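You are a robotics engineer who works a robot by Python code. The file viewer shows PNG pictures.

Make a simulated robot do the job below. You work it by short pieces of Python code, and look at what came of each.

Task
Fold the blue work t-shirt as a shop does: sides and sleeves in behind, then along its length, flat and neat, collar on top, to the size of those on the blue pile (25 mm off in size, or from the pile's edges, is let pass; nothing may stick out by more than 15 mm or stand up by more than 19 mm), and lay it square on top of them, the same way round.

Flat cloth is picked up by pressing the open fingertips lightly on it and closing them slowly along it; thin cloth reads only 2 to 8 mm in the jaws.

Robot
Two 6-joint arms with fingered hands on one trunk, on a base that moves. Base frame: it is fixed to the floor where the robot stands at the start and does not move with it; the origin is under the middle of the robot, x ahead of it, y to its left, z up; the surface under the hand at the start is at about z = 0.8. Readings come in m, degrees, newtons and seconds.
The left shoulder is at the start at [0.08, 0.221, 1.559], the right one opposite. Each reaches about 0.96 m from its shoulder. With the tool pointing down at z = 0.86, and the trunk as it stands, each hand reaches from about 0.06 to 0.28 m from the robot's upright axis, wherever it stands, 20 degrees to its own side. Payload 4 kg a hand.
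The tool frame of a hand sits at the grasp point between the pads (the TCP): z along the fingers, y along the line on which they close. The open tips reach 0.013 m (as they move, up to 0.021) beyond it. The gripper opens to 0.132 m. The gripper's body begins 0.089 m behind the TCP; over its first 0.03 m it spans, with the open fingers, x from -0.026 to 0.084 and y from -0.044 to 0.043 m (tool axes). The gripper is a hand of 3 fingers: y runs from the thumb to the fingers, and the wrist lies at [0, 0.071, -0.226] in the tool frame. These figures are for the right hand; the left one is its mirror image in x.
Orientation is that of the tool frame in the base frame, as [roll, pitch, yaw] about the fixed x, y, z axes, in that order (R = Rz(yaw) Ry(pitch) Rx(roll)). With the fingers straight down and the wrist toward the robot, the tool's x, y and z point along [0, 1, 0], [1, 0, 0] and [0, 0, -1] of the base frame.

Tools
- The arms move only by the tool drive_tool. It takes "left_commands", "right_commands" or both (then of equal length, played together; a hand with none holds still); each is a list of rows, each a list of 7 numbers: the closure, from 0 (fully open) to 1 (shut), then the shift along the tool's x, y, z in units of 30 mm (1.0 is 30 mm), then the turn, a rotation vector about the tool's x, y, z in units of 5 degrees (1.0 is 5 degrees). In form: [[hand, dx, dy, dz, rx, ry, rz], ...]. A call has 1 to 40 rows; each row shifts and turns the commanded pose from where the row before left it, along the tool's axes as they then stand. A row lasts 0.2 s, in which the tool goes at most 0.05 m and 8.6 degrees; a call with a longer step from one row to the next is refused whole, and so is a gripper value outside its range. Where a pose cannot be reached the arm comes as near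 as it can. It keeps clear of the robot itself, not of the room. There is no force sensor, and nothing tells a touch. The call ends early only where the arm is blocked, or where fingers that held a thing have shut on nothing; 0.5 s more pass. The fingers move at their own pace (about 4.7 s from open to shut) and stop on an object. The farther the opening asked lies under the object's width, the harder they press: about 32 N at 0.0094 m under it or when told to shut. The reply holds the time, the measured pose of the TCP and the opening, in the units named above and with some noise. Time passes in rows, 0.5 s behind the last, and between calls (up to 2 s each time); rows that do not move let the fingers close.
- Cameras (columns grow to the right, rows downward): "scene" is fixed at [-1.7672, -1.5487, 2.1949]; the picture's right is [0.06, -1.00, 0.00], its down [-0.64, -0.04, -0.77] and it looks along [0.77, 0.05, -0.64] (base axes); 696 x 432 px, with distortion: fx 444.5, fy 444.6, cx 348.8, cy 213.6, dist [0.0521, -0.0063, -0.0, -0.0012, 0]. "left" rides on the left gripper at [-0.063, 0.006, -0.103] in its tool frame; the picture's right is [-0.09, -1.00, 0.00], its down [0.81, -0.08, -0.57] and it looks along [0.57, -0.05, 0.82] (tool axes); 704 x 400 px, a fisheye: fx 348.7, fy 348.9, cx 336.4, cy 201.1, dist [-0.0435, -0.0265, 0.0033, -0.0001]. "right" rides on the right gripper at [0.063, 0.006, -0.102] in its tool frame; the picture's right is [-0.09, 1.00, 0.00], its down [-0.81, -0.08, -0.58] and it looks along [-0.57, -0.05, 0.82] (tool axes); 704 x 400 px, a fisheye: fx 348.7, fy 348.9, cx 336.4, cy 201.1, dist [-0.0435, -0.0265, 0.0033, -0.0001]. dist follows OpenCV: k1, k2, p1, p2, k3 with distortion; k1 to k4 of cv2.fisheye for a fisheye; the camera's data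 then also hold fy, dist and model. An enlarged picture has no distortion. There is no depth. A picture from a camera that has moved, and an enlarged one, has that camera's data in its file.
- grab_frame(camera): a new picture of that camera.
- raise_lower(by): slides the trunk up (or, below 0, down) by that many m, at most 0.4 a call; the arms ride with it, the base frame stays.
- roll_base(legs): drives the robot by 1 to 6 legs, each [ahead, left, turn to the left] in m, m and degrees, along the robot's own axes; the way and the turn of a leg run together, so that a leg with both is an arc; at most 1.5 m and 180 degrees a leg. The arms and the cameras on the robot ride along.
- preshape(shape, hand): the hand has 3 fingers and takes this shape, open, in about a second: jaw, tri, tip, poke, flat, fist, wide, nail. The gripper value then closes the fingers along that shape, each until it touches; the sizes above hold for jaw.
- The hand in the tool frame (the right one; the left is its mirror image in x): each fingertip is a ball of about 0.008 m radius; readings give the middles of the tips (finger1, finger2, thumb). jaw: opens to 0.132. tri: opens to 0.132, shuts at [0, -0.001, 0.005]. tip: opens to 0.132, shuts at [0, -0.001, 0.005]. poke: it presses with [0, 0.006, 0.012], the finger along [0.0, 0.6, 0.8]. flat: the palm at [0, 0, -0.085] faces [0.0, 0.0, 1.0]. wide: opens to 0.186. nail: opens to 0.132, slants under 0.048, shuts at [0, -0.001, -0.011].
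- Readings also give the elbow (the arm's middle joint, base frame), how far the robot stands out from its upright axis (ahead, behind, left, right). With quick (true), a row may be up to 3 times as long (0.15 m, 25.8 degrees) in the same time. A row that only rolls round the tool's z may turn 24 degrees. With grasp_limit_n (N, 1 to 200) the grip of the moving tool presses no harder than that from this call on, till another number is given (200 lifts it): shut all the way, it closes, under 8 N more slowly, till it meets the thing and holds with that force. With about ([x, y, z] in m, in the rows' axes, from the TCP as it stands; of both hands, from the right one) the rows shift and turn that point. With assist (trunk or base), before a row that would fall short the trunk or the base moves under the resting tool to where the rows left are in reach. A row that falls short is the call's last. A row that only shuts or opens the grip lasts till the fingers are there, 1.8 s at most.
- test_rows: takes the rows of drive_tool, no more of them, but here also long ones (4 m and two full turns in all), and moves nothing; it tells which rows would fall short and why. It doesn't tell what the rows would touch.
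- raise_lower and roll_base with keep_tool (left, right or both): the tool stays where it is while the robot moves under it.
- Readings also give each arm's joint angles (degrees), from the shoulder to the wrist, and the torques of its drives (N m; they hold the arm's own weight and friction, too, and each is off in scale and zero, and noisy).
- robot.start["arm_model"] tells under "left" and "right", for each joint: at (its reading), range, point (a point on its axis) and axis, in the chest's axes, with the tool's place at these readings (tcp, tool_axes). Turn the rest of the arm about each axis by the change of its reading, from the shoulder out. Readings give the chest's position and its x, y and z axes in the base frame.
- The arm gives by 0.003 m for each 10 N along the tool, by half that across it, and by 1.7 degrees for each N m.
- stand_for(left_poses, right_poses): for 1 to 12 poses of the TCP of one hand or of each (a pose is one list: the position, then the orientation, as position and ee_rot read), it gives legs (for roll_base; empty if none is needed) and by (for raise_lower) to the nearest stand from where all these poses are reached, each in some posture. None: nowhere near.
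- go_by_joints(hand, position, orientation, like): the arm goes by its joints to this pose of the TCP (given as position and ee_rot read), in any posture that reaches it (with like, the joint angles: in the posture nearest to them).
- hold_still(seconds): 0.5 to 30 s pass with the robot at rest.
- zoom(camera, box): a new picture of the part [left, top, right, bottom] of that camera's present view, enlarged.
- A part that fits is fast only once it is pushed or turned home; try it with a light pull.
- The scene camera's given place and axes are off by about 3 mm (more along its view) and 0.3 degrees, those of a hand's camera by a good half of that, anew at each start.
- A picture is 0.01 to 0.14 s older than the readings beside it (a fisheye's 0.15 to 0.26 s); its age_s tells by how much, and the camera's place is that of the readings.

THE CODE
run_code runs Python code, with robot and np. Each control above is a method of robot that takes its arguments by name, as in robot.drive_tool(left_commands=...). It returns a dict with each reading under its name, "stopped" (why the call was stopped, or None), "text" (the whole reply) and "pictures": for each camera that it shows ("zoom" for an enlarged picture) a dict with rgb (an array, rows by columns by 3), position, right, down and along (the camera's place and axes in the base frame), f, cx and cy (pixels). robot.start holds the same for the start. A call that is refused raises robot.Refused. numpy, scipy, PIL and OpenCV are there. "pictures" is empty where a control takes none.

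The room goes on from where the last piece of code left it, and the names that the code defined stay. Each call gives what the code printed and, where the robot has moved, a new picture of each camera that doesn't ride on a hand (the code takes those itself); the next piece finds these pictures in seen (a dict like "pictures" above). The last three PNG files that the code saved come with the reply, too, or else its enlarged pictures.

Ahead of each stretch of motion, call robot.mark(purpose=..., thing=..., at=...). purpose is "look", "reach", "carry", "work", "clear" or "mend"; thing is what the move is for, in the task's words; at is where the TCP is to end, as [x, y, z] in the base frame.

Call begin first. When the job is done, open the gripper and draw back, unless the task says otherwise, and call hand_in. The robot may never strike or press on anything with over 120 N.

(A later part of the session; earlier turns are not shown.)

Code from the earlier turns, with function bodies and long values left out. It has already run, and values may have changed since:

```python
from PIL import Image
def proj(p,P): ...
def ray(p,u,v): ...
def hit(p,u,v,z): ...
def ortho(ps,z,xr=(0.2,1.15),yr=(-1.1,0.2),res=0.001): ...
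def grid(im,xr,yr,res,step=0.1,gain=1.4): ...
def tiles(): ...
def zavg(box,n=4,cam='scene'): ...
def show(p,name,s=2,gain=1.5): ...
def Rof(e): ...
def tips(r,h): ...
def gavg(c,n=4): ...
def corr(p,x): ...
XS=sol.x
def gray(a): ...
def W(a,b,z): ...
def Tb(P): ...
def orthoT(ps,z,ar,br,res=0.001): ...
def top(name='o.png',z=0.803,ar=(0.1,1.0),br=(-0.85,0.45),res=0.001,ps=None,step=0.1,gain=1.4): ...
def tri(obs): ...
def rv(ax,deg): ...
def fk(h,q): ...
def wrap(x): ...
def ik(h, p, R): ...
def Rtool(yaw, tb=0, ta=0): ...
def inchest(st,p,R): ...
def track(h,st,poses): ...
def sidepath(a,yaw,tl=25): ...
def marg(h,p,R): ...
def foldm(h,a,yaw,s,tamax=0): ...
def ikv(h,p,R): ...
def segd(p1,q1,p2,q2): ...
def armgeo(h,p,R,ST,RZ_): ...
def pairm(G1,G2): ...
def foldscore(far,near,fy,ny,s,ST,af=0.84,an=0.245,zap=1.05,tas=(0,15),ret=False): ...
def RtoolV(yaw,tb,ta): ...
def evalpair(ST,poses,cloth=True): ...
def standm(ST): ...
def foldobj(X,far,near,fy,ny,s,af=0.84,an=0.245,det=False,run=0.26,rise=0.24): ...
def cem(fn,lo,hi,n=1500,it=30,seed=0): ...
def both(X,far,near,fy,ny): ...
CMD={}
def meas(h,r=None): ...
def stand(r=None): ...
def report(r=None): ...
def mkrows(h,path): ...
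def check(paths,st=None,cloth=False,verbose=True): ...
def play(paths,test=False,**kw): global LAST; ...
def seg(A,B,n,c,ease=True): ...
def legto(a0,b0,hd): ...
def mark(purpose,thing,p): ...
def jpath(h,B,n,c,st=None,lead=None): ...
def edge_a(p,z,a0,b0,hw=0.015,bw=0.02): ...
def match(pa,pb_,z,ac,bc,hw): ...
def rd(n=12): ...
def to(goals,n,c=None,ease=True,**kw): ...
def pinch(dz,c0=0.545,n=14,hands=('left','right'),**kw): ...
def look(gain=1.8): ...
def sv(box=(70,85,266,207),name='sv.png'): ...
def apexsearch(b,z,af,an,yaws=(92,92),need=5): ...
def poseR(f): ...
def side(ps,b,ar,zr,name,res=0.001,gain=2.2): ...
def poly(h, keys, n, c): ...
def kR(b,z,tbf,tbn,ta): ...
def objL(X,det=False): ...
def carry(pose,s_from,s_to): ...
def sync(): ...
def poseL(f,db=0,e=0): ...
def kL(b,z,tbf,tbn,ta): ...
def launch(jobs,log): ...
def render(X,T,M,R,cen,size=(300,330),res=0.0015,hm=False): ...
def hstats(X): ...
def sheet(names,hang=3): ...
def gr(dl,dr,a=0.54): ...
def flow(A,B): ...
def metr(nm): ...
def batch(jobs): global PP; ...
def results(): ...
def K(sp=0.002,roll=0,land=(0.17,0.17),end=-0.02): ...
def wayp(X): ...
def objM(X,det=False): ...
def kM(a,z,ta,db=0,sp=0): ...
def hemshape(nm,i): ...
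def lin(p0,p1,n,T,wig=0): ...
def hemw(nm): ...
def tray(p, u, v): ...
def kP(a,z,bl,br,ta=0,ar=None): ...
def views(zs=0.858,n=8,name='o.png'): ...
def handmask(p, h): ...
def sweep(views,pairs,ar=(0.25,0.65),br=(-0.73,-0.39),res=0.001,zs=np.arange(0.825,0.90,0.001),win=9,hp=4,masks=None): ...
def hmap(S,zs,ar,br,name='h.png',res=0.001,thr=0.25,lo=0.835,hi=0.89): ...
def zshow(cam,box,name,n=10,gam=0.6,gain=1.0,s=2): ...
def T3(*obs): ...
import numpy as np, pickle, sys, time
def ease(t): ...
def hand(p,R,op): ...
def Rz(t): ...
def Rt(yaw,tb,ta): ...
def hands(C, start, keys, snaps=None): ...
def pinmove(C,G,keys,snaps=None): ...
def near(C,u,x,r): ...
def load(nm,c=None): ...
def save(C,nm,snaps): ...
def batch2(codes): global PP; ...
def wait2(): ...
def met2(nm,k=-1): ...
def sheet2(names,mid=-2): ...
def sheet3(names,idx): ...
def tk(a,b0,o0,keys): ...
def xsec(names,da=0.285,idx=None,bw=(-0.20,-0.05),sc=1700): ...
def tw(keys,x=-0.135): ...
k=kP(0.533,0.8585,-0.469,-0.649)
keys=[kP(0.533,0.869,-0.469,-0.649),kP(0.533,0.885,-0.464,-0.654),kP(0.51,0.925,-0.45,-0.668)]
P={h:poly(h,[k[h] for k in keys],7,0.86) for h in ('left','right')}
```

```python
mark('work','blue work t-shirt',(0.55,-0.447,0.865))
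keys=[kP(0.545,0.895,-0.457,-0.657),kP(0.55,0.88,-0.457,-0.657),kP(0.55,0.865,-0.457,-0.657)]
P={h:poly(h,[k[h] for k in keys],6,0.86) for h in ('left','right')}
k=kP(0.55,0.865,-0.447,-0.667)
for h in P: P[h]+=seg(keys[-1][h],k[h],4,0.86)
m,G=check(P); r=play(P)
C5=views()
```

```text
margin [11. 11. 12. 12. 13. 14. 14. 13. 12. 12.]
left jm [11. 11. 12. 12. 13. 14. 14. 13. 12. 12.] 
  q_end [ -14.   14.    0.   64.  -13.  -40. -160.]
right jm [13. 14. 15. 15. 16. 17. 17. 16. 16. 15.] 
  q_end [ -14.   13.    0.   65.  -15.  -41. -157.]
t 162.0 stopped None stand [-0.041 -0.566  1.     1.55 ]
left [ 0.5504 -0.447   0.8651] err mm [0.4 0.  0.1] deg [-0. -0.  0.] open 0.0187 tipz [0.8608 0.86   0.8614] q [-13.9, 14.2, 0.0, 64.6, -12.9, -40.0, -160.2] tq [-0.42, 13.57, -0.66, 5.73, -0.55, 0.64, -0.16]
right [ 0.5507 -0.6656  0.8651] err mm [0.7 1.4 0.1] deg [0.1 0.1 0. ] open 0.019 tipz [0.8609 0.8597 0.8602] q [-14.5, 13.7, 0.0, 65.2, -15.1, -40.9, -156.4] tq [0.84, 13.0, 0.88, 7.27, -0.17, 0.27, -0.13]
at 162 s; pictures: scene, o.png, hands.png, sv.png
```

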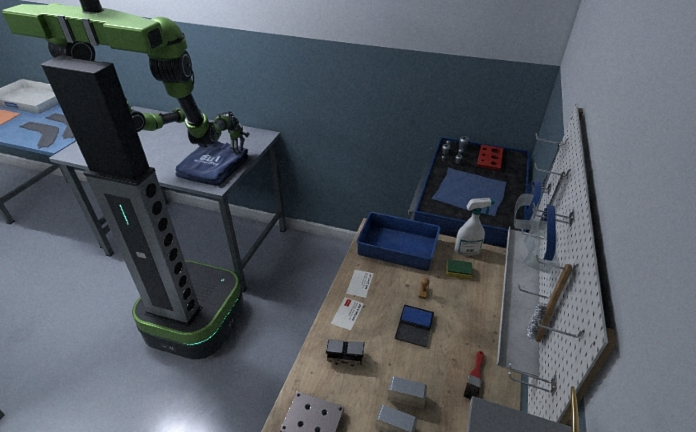

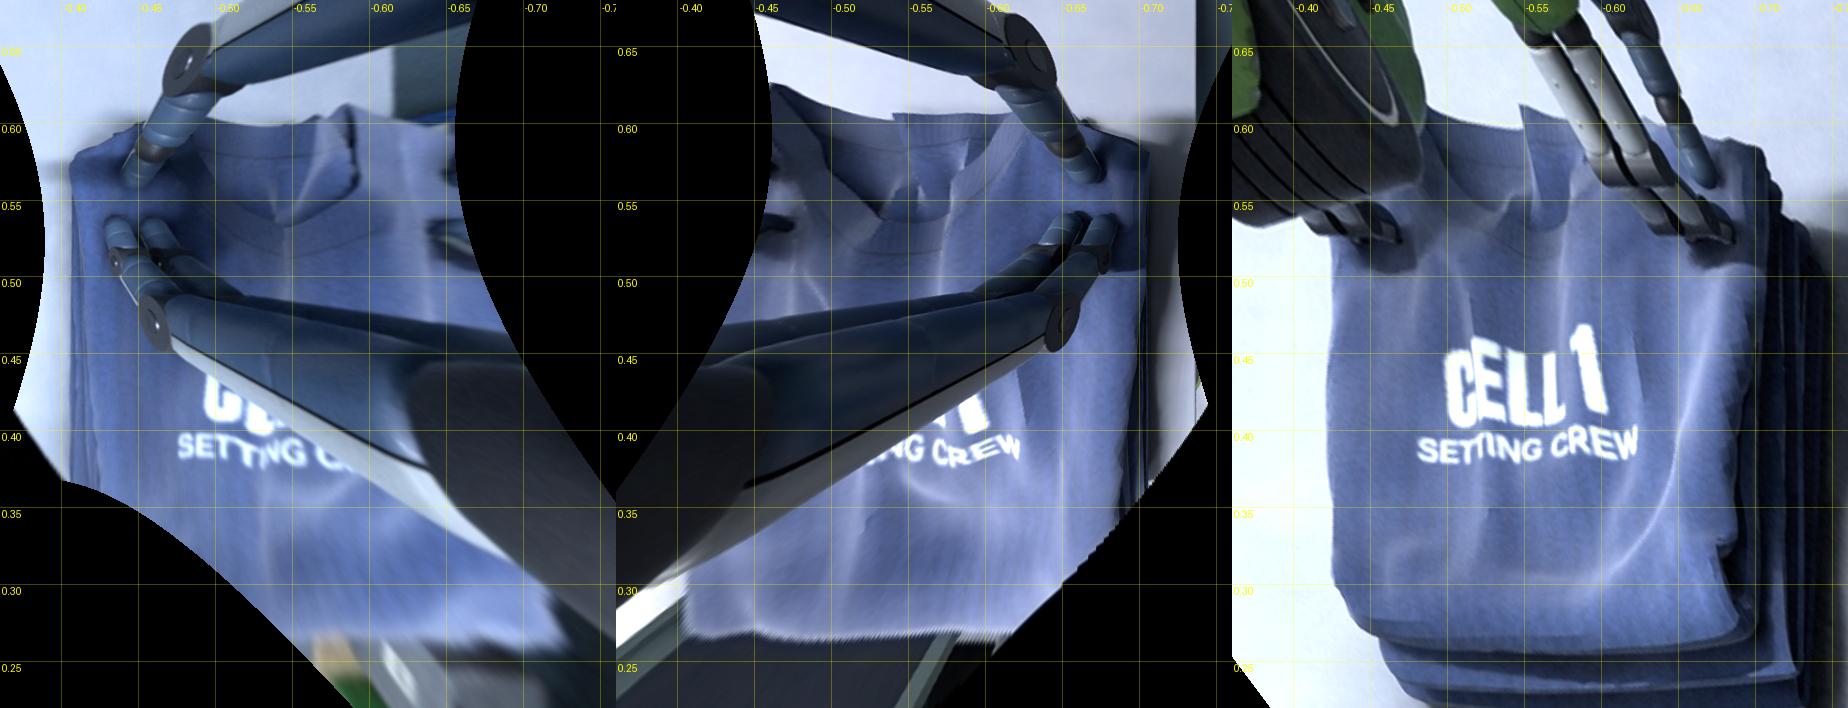

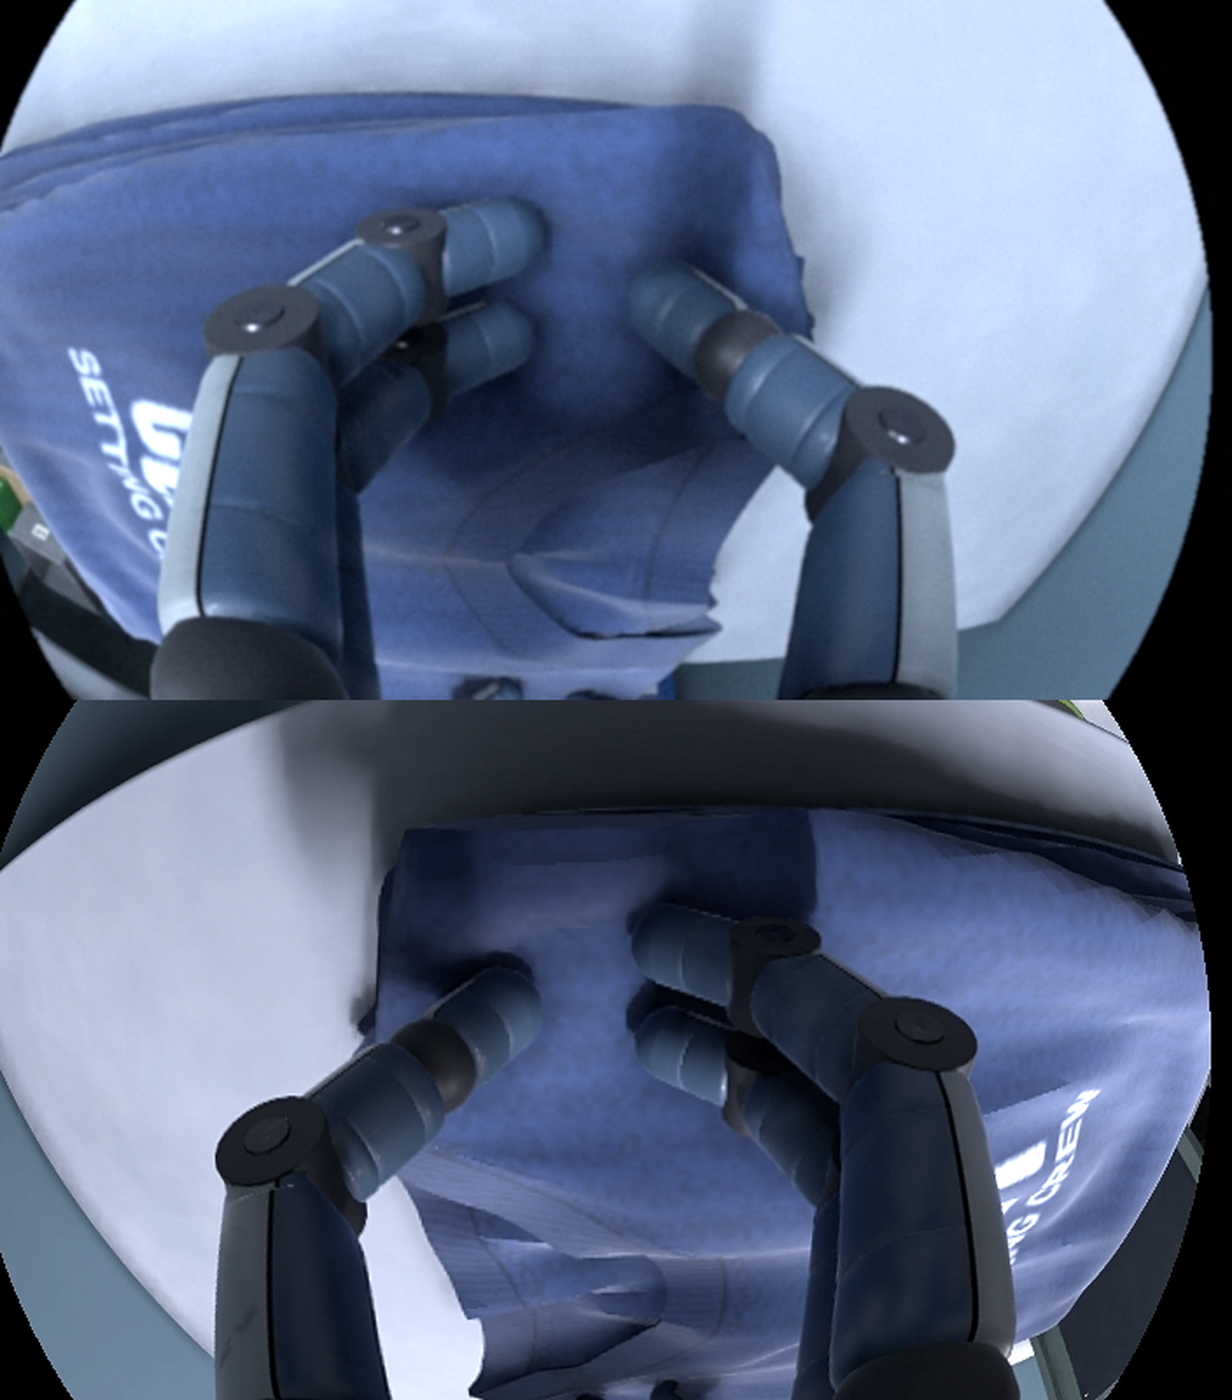

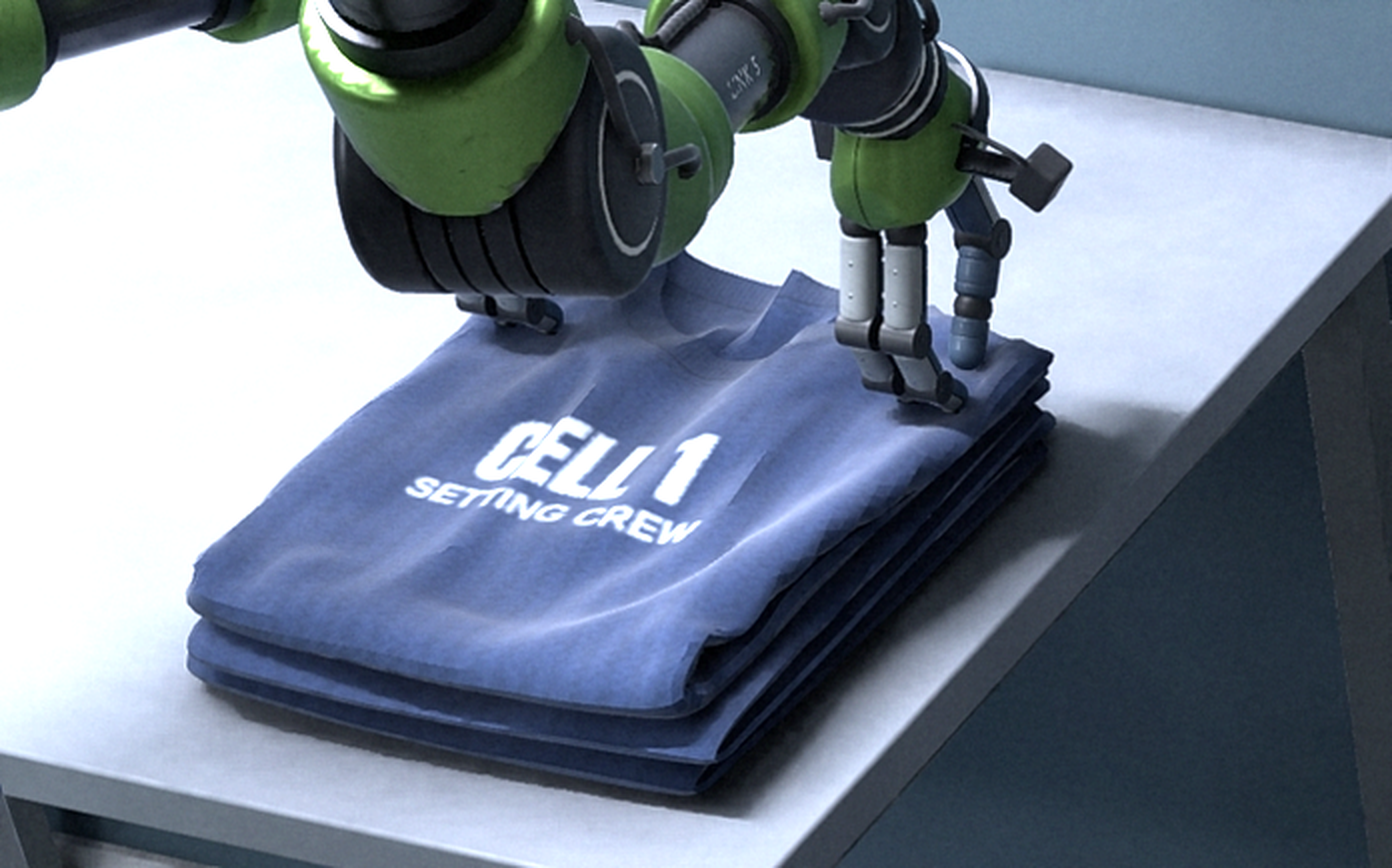

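```python
zr=zshow('right',[220,250,400,400],'r.png',gam=0.8,n=6)
zl=zshow('left',[270,230,450,400],'l.png',gam=0.9,gain=1.2,n=6)
zs_=corr(zshow('scene',[210,136,240,156],'s.png',gam=0.9,n=8),XS)
```

```text
at 162 s; pictures: r.png, l.png, s.png
```

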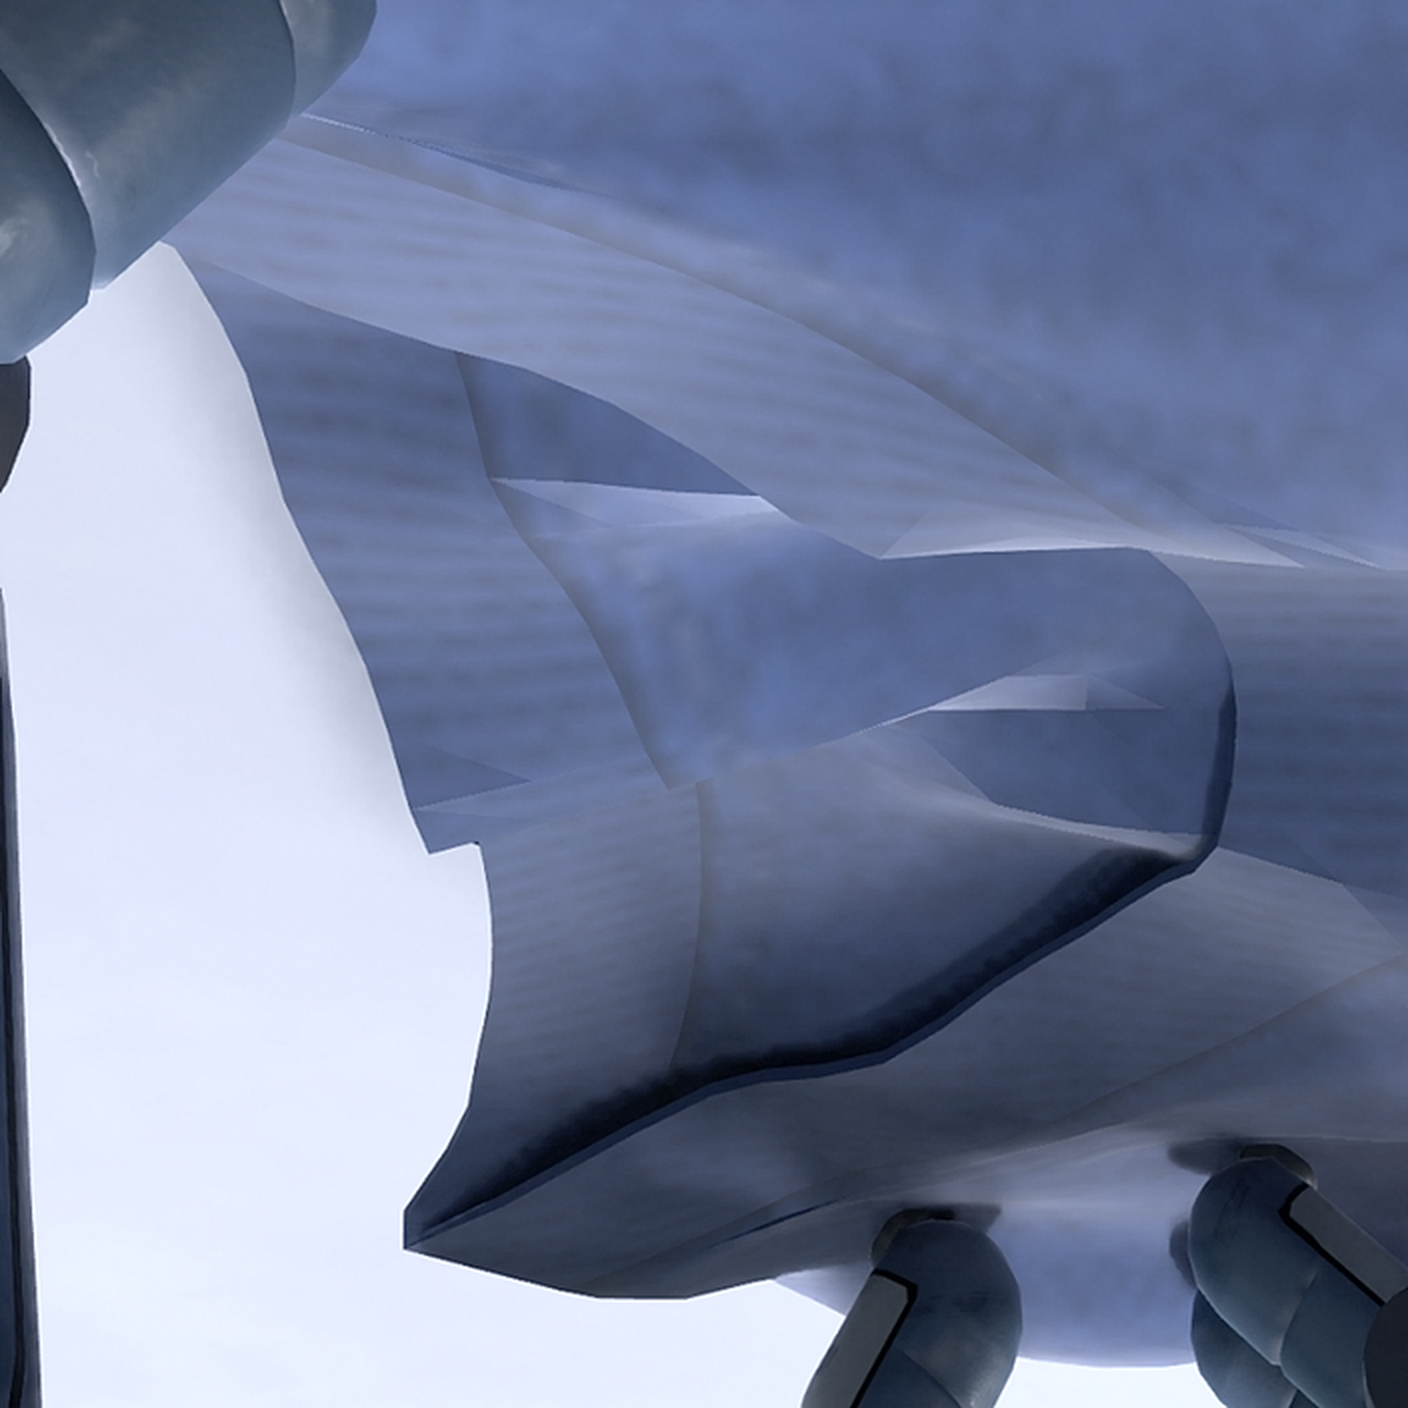

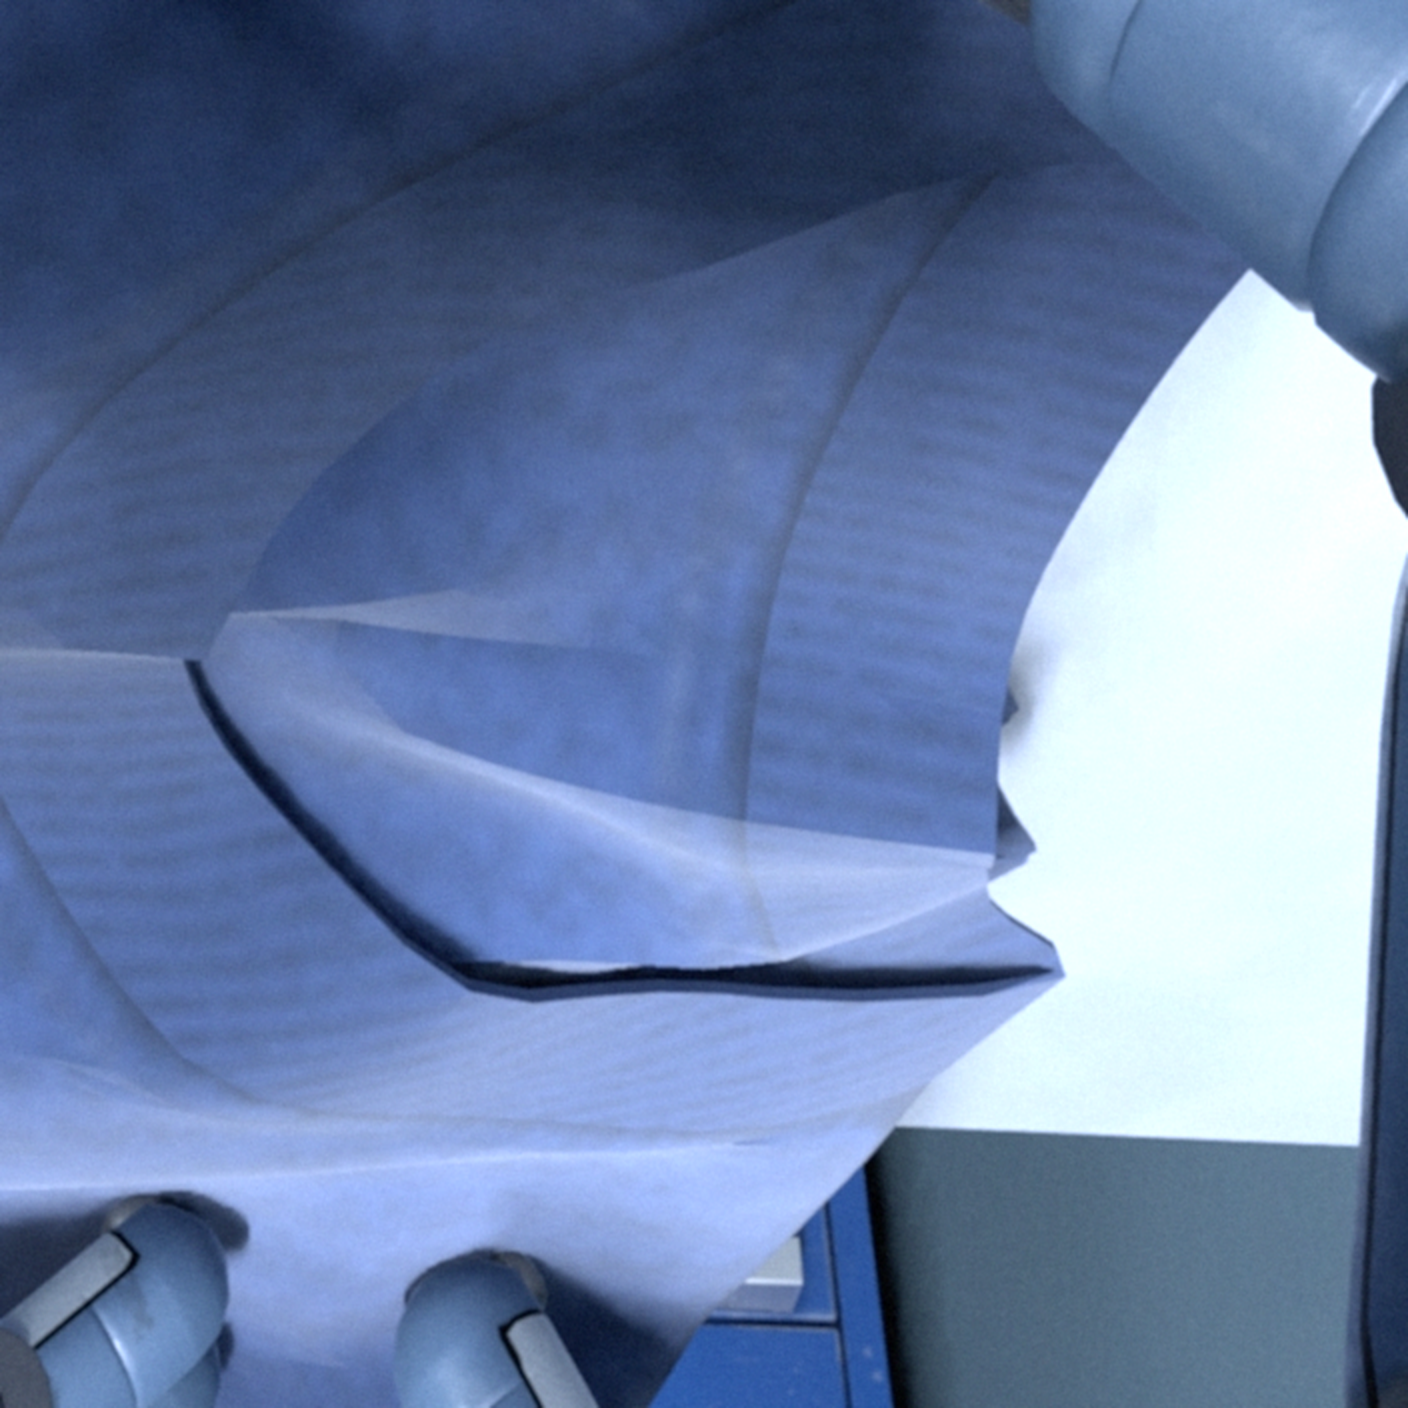

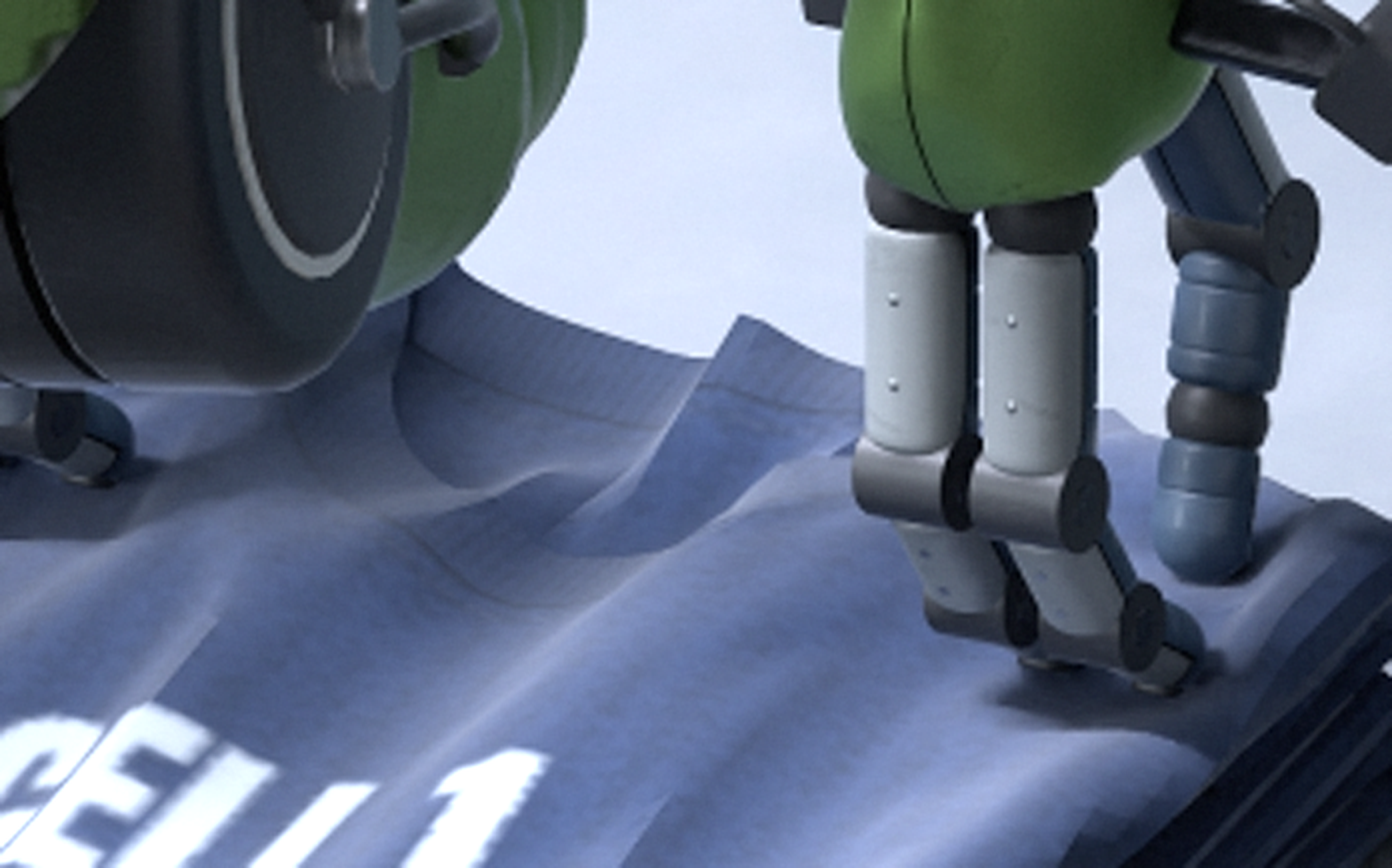

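```python
import inspect
print(CMD)
pics=views()
```

```text
{'left': (array([ 0.55 , -0.447,  0.865]), array([[-0., -1.,  0.],
       [-1.,  0.,  0.],
       [-0.,  0., -1.]])), 'right': (array([ 0.55 , -0.667,  0.865]), array([[-0., -1.,  0.],
       [-1.,  0.,  0.],
       [-0.,  0., -1.]]))}
at 162 s; pictures: o.png, hands.png, sv.png
```

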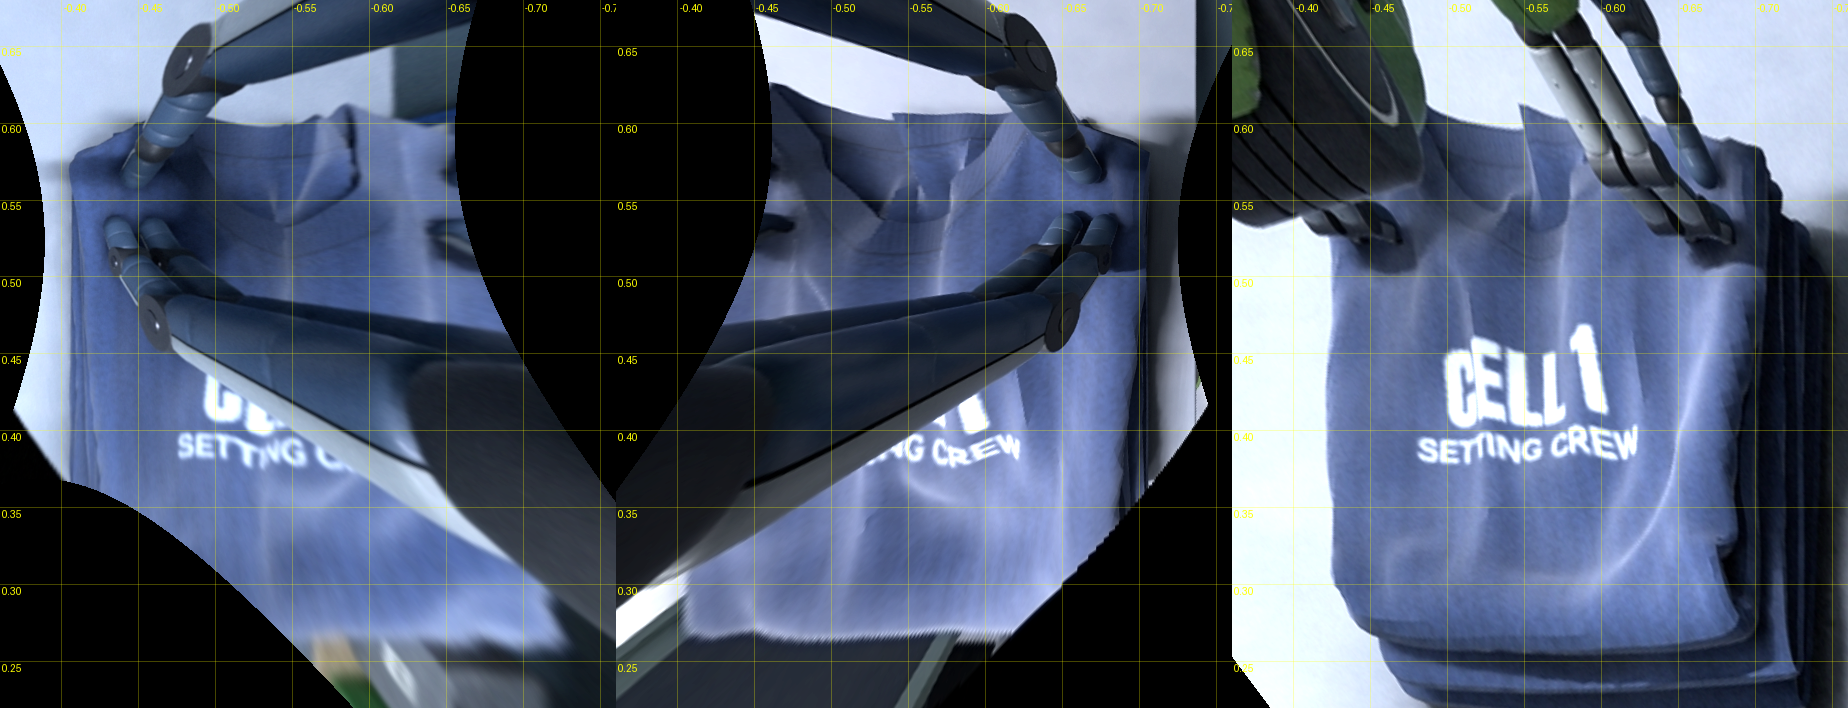

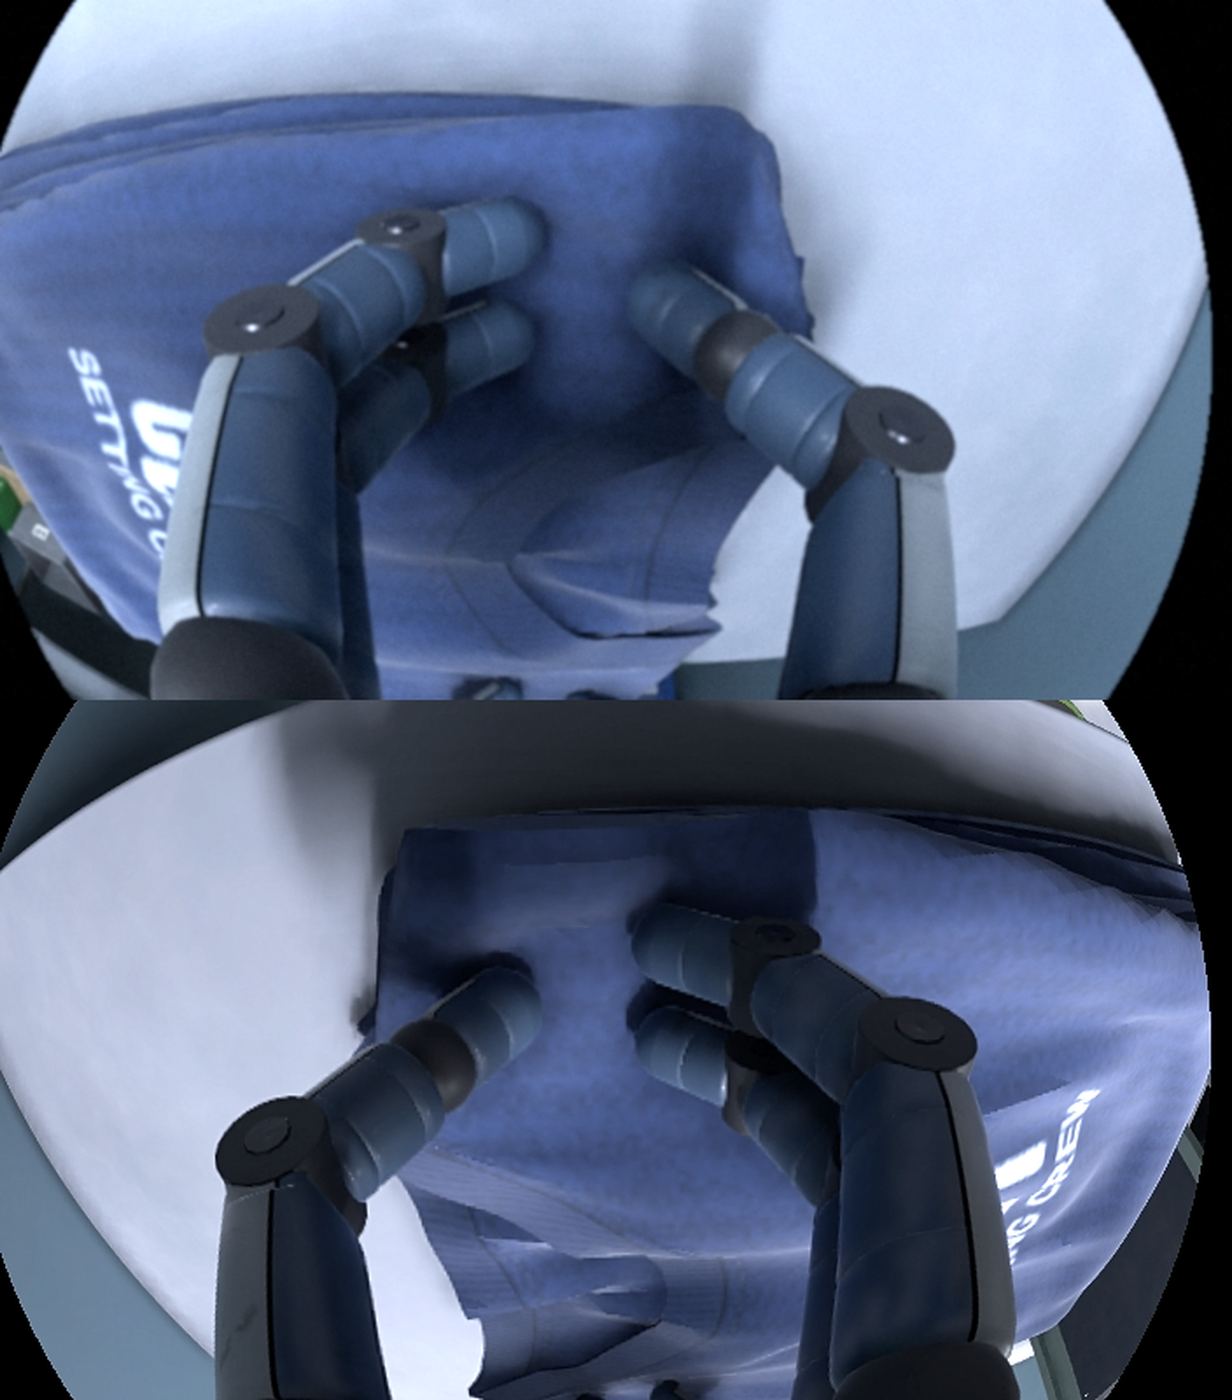

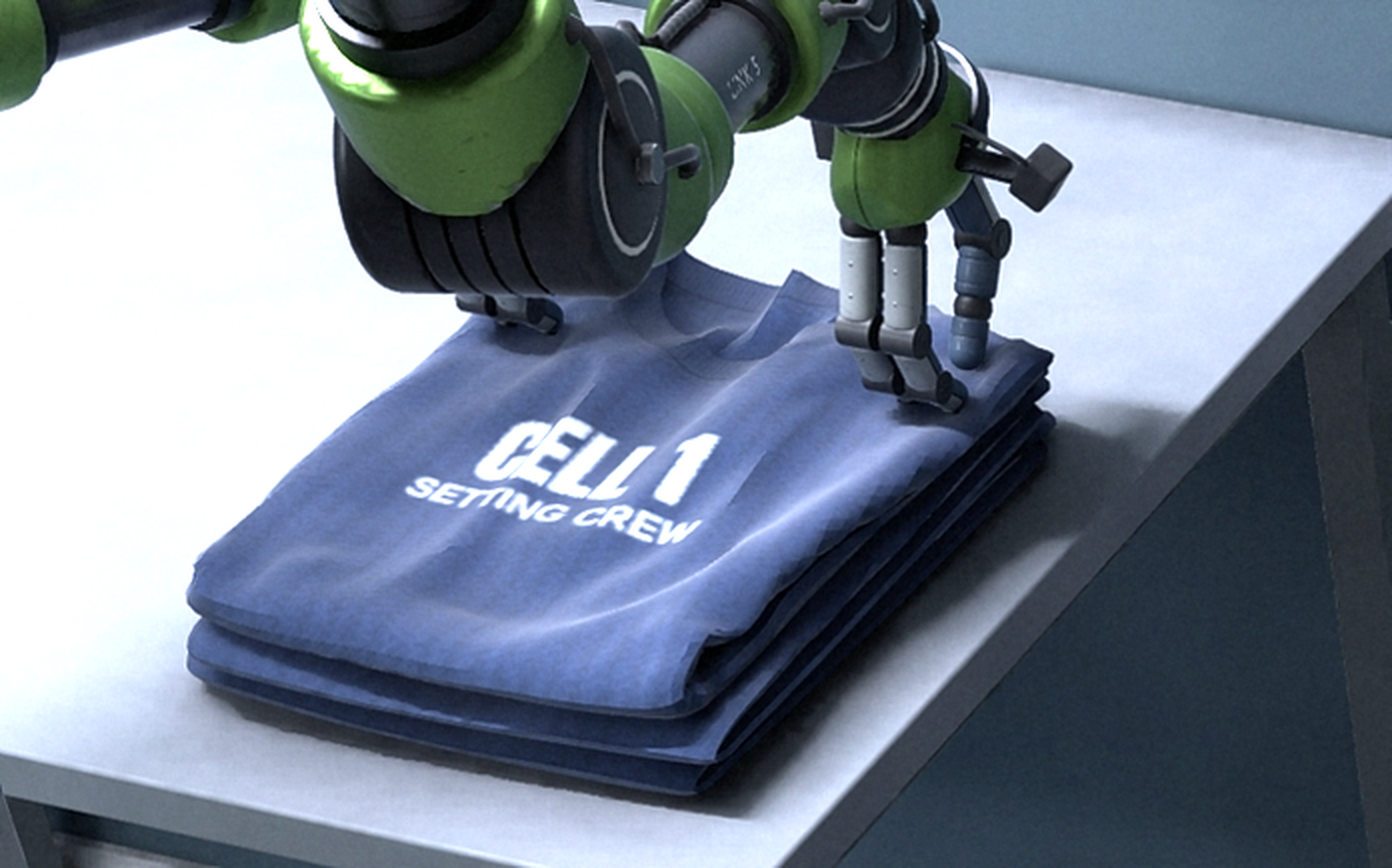

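```python
print(T3((zr,430/2,850/2),(zs_,742/2,316/2)))
print(T3((zr,430/2,850/2),(zl,992/2,870/2)))
print(T3((zl,992/2,870/2),(zs_,742/2,316/2)))
print(T3((zr,430/2,850/2),(zl,992/2,870/2),(zs_,742/2,316/2)))
for nm,p in (('zr',zr),('zl',zl),('zs',zs_)):
    g=p['rgb'].astype(float); hi=np.percentile(g[...,2],70)*1.6
    im=np.clip((g/hi)**0.6*255,0,255).astype(np.uint8); Image.fromarray(im).resize((im.shape[1]*2,im.shape[0]*2),Image.LANCZOS).save(nm+'.png')
```

```text
(array([ 0.6008, -0.5552,  0.8665]), array([0.001, 0.001]))
(array([ 0.6   , -0.5552,  0.867 ]), array([0.0011, 0.0011]))
(array([ 0.5995, -0.5562,  0.8661]), array([0.0002, 0.0002]))
(array([ 0.6   , -0.5557,  0.8667]), array([0.0014, 0.0008, 0.0007]))
at 162 s; pictures: zr.png, zl.png, zs.png
```

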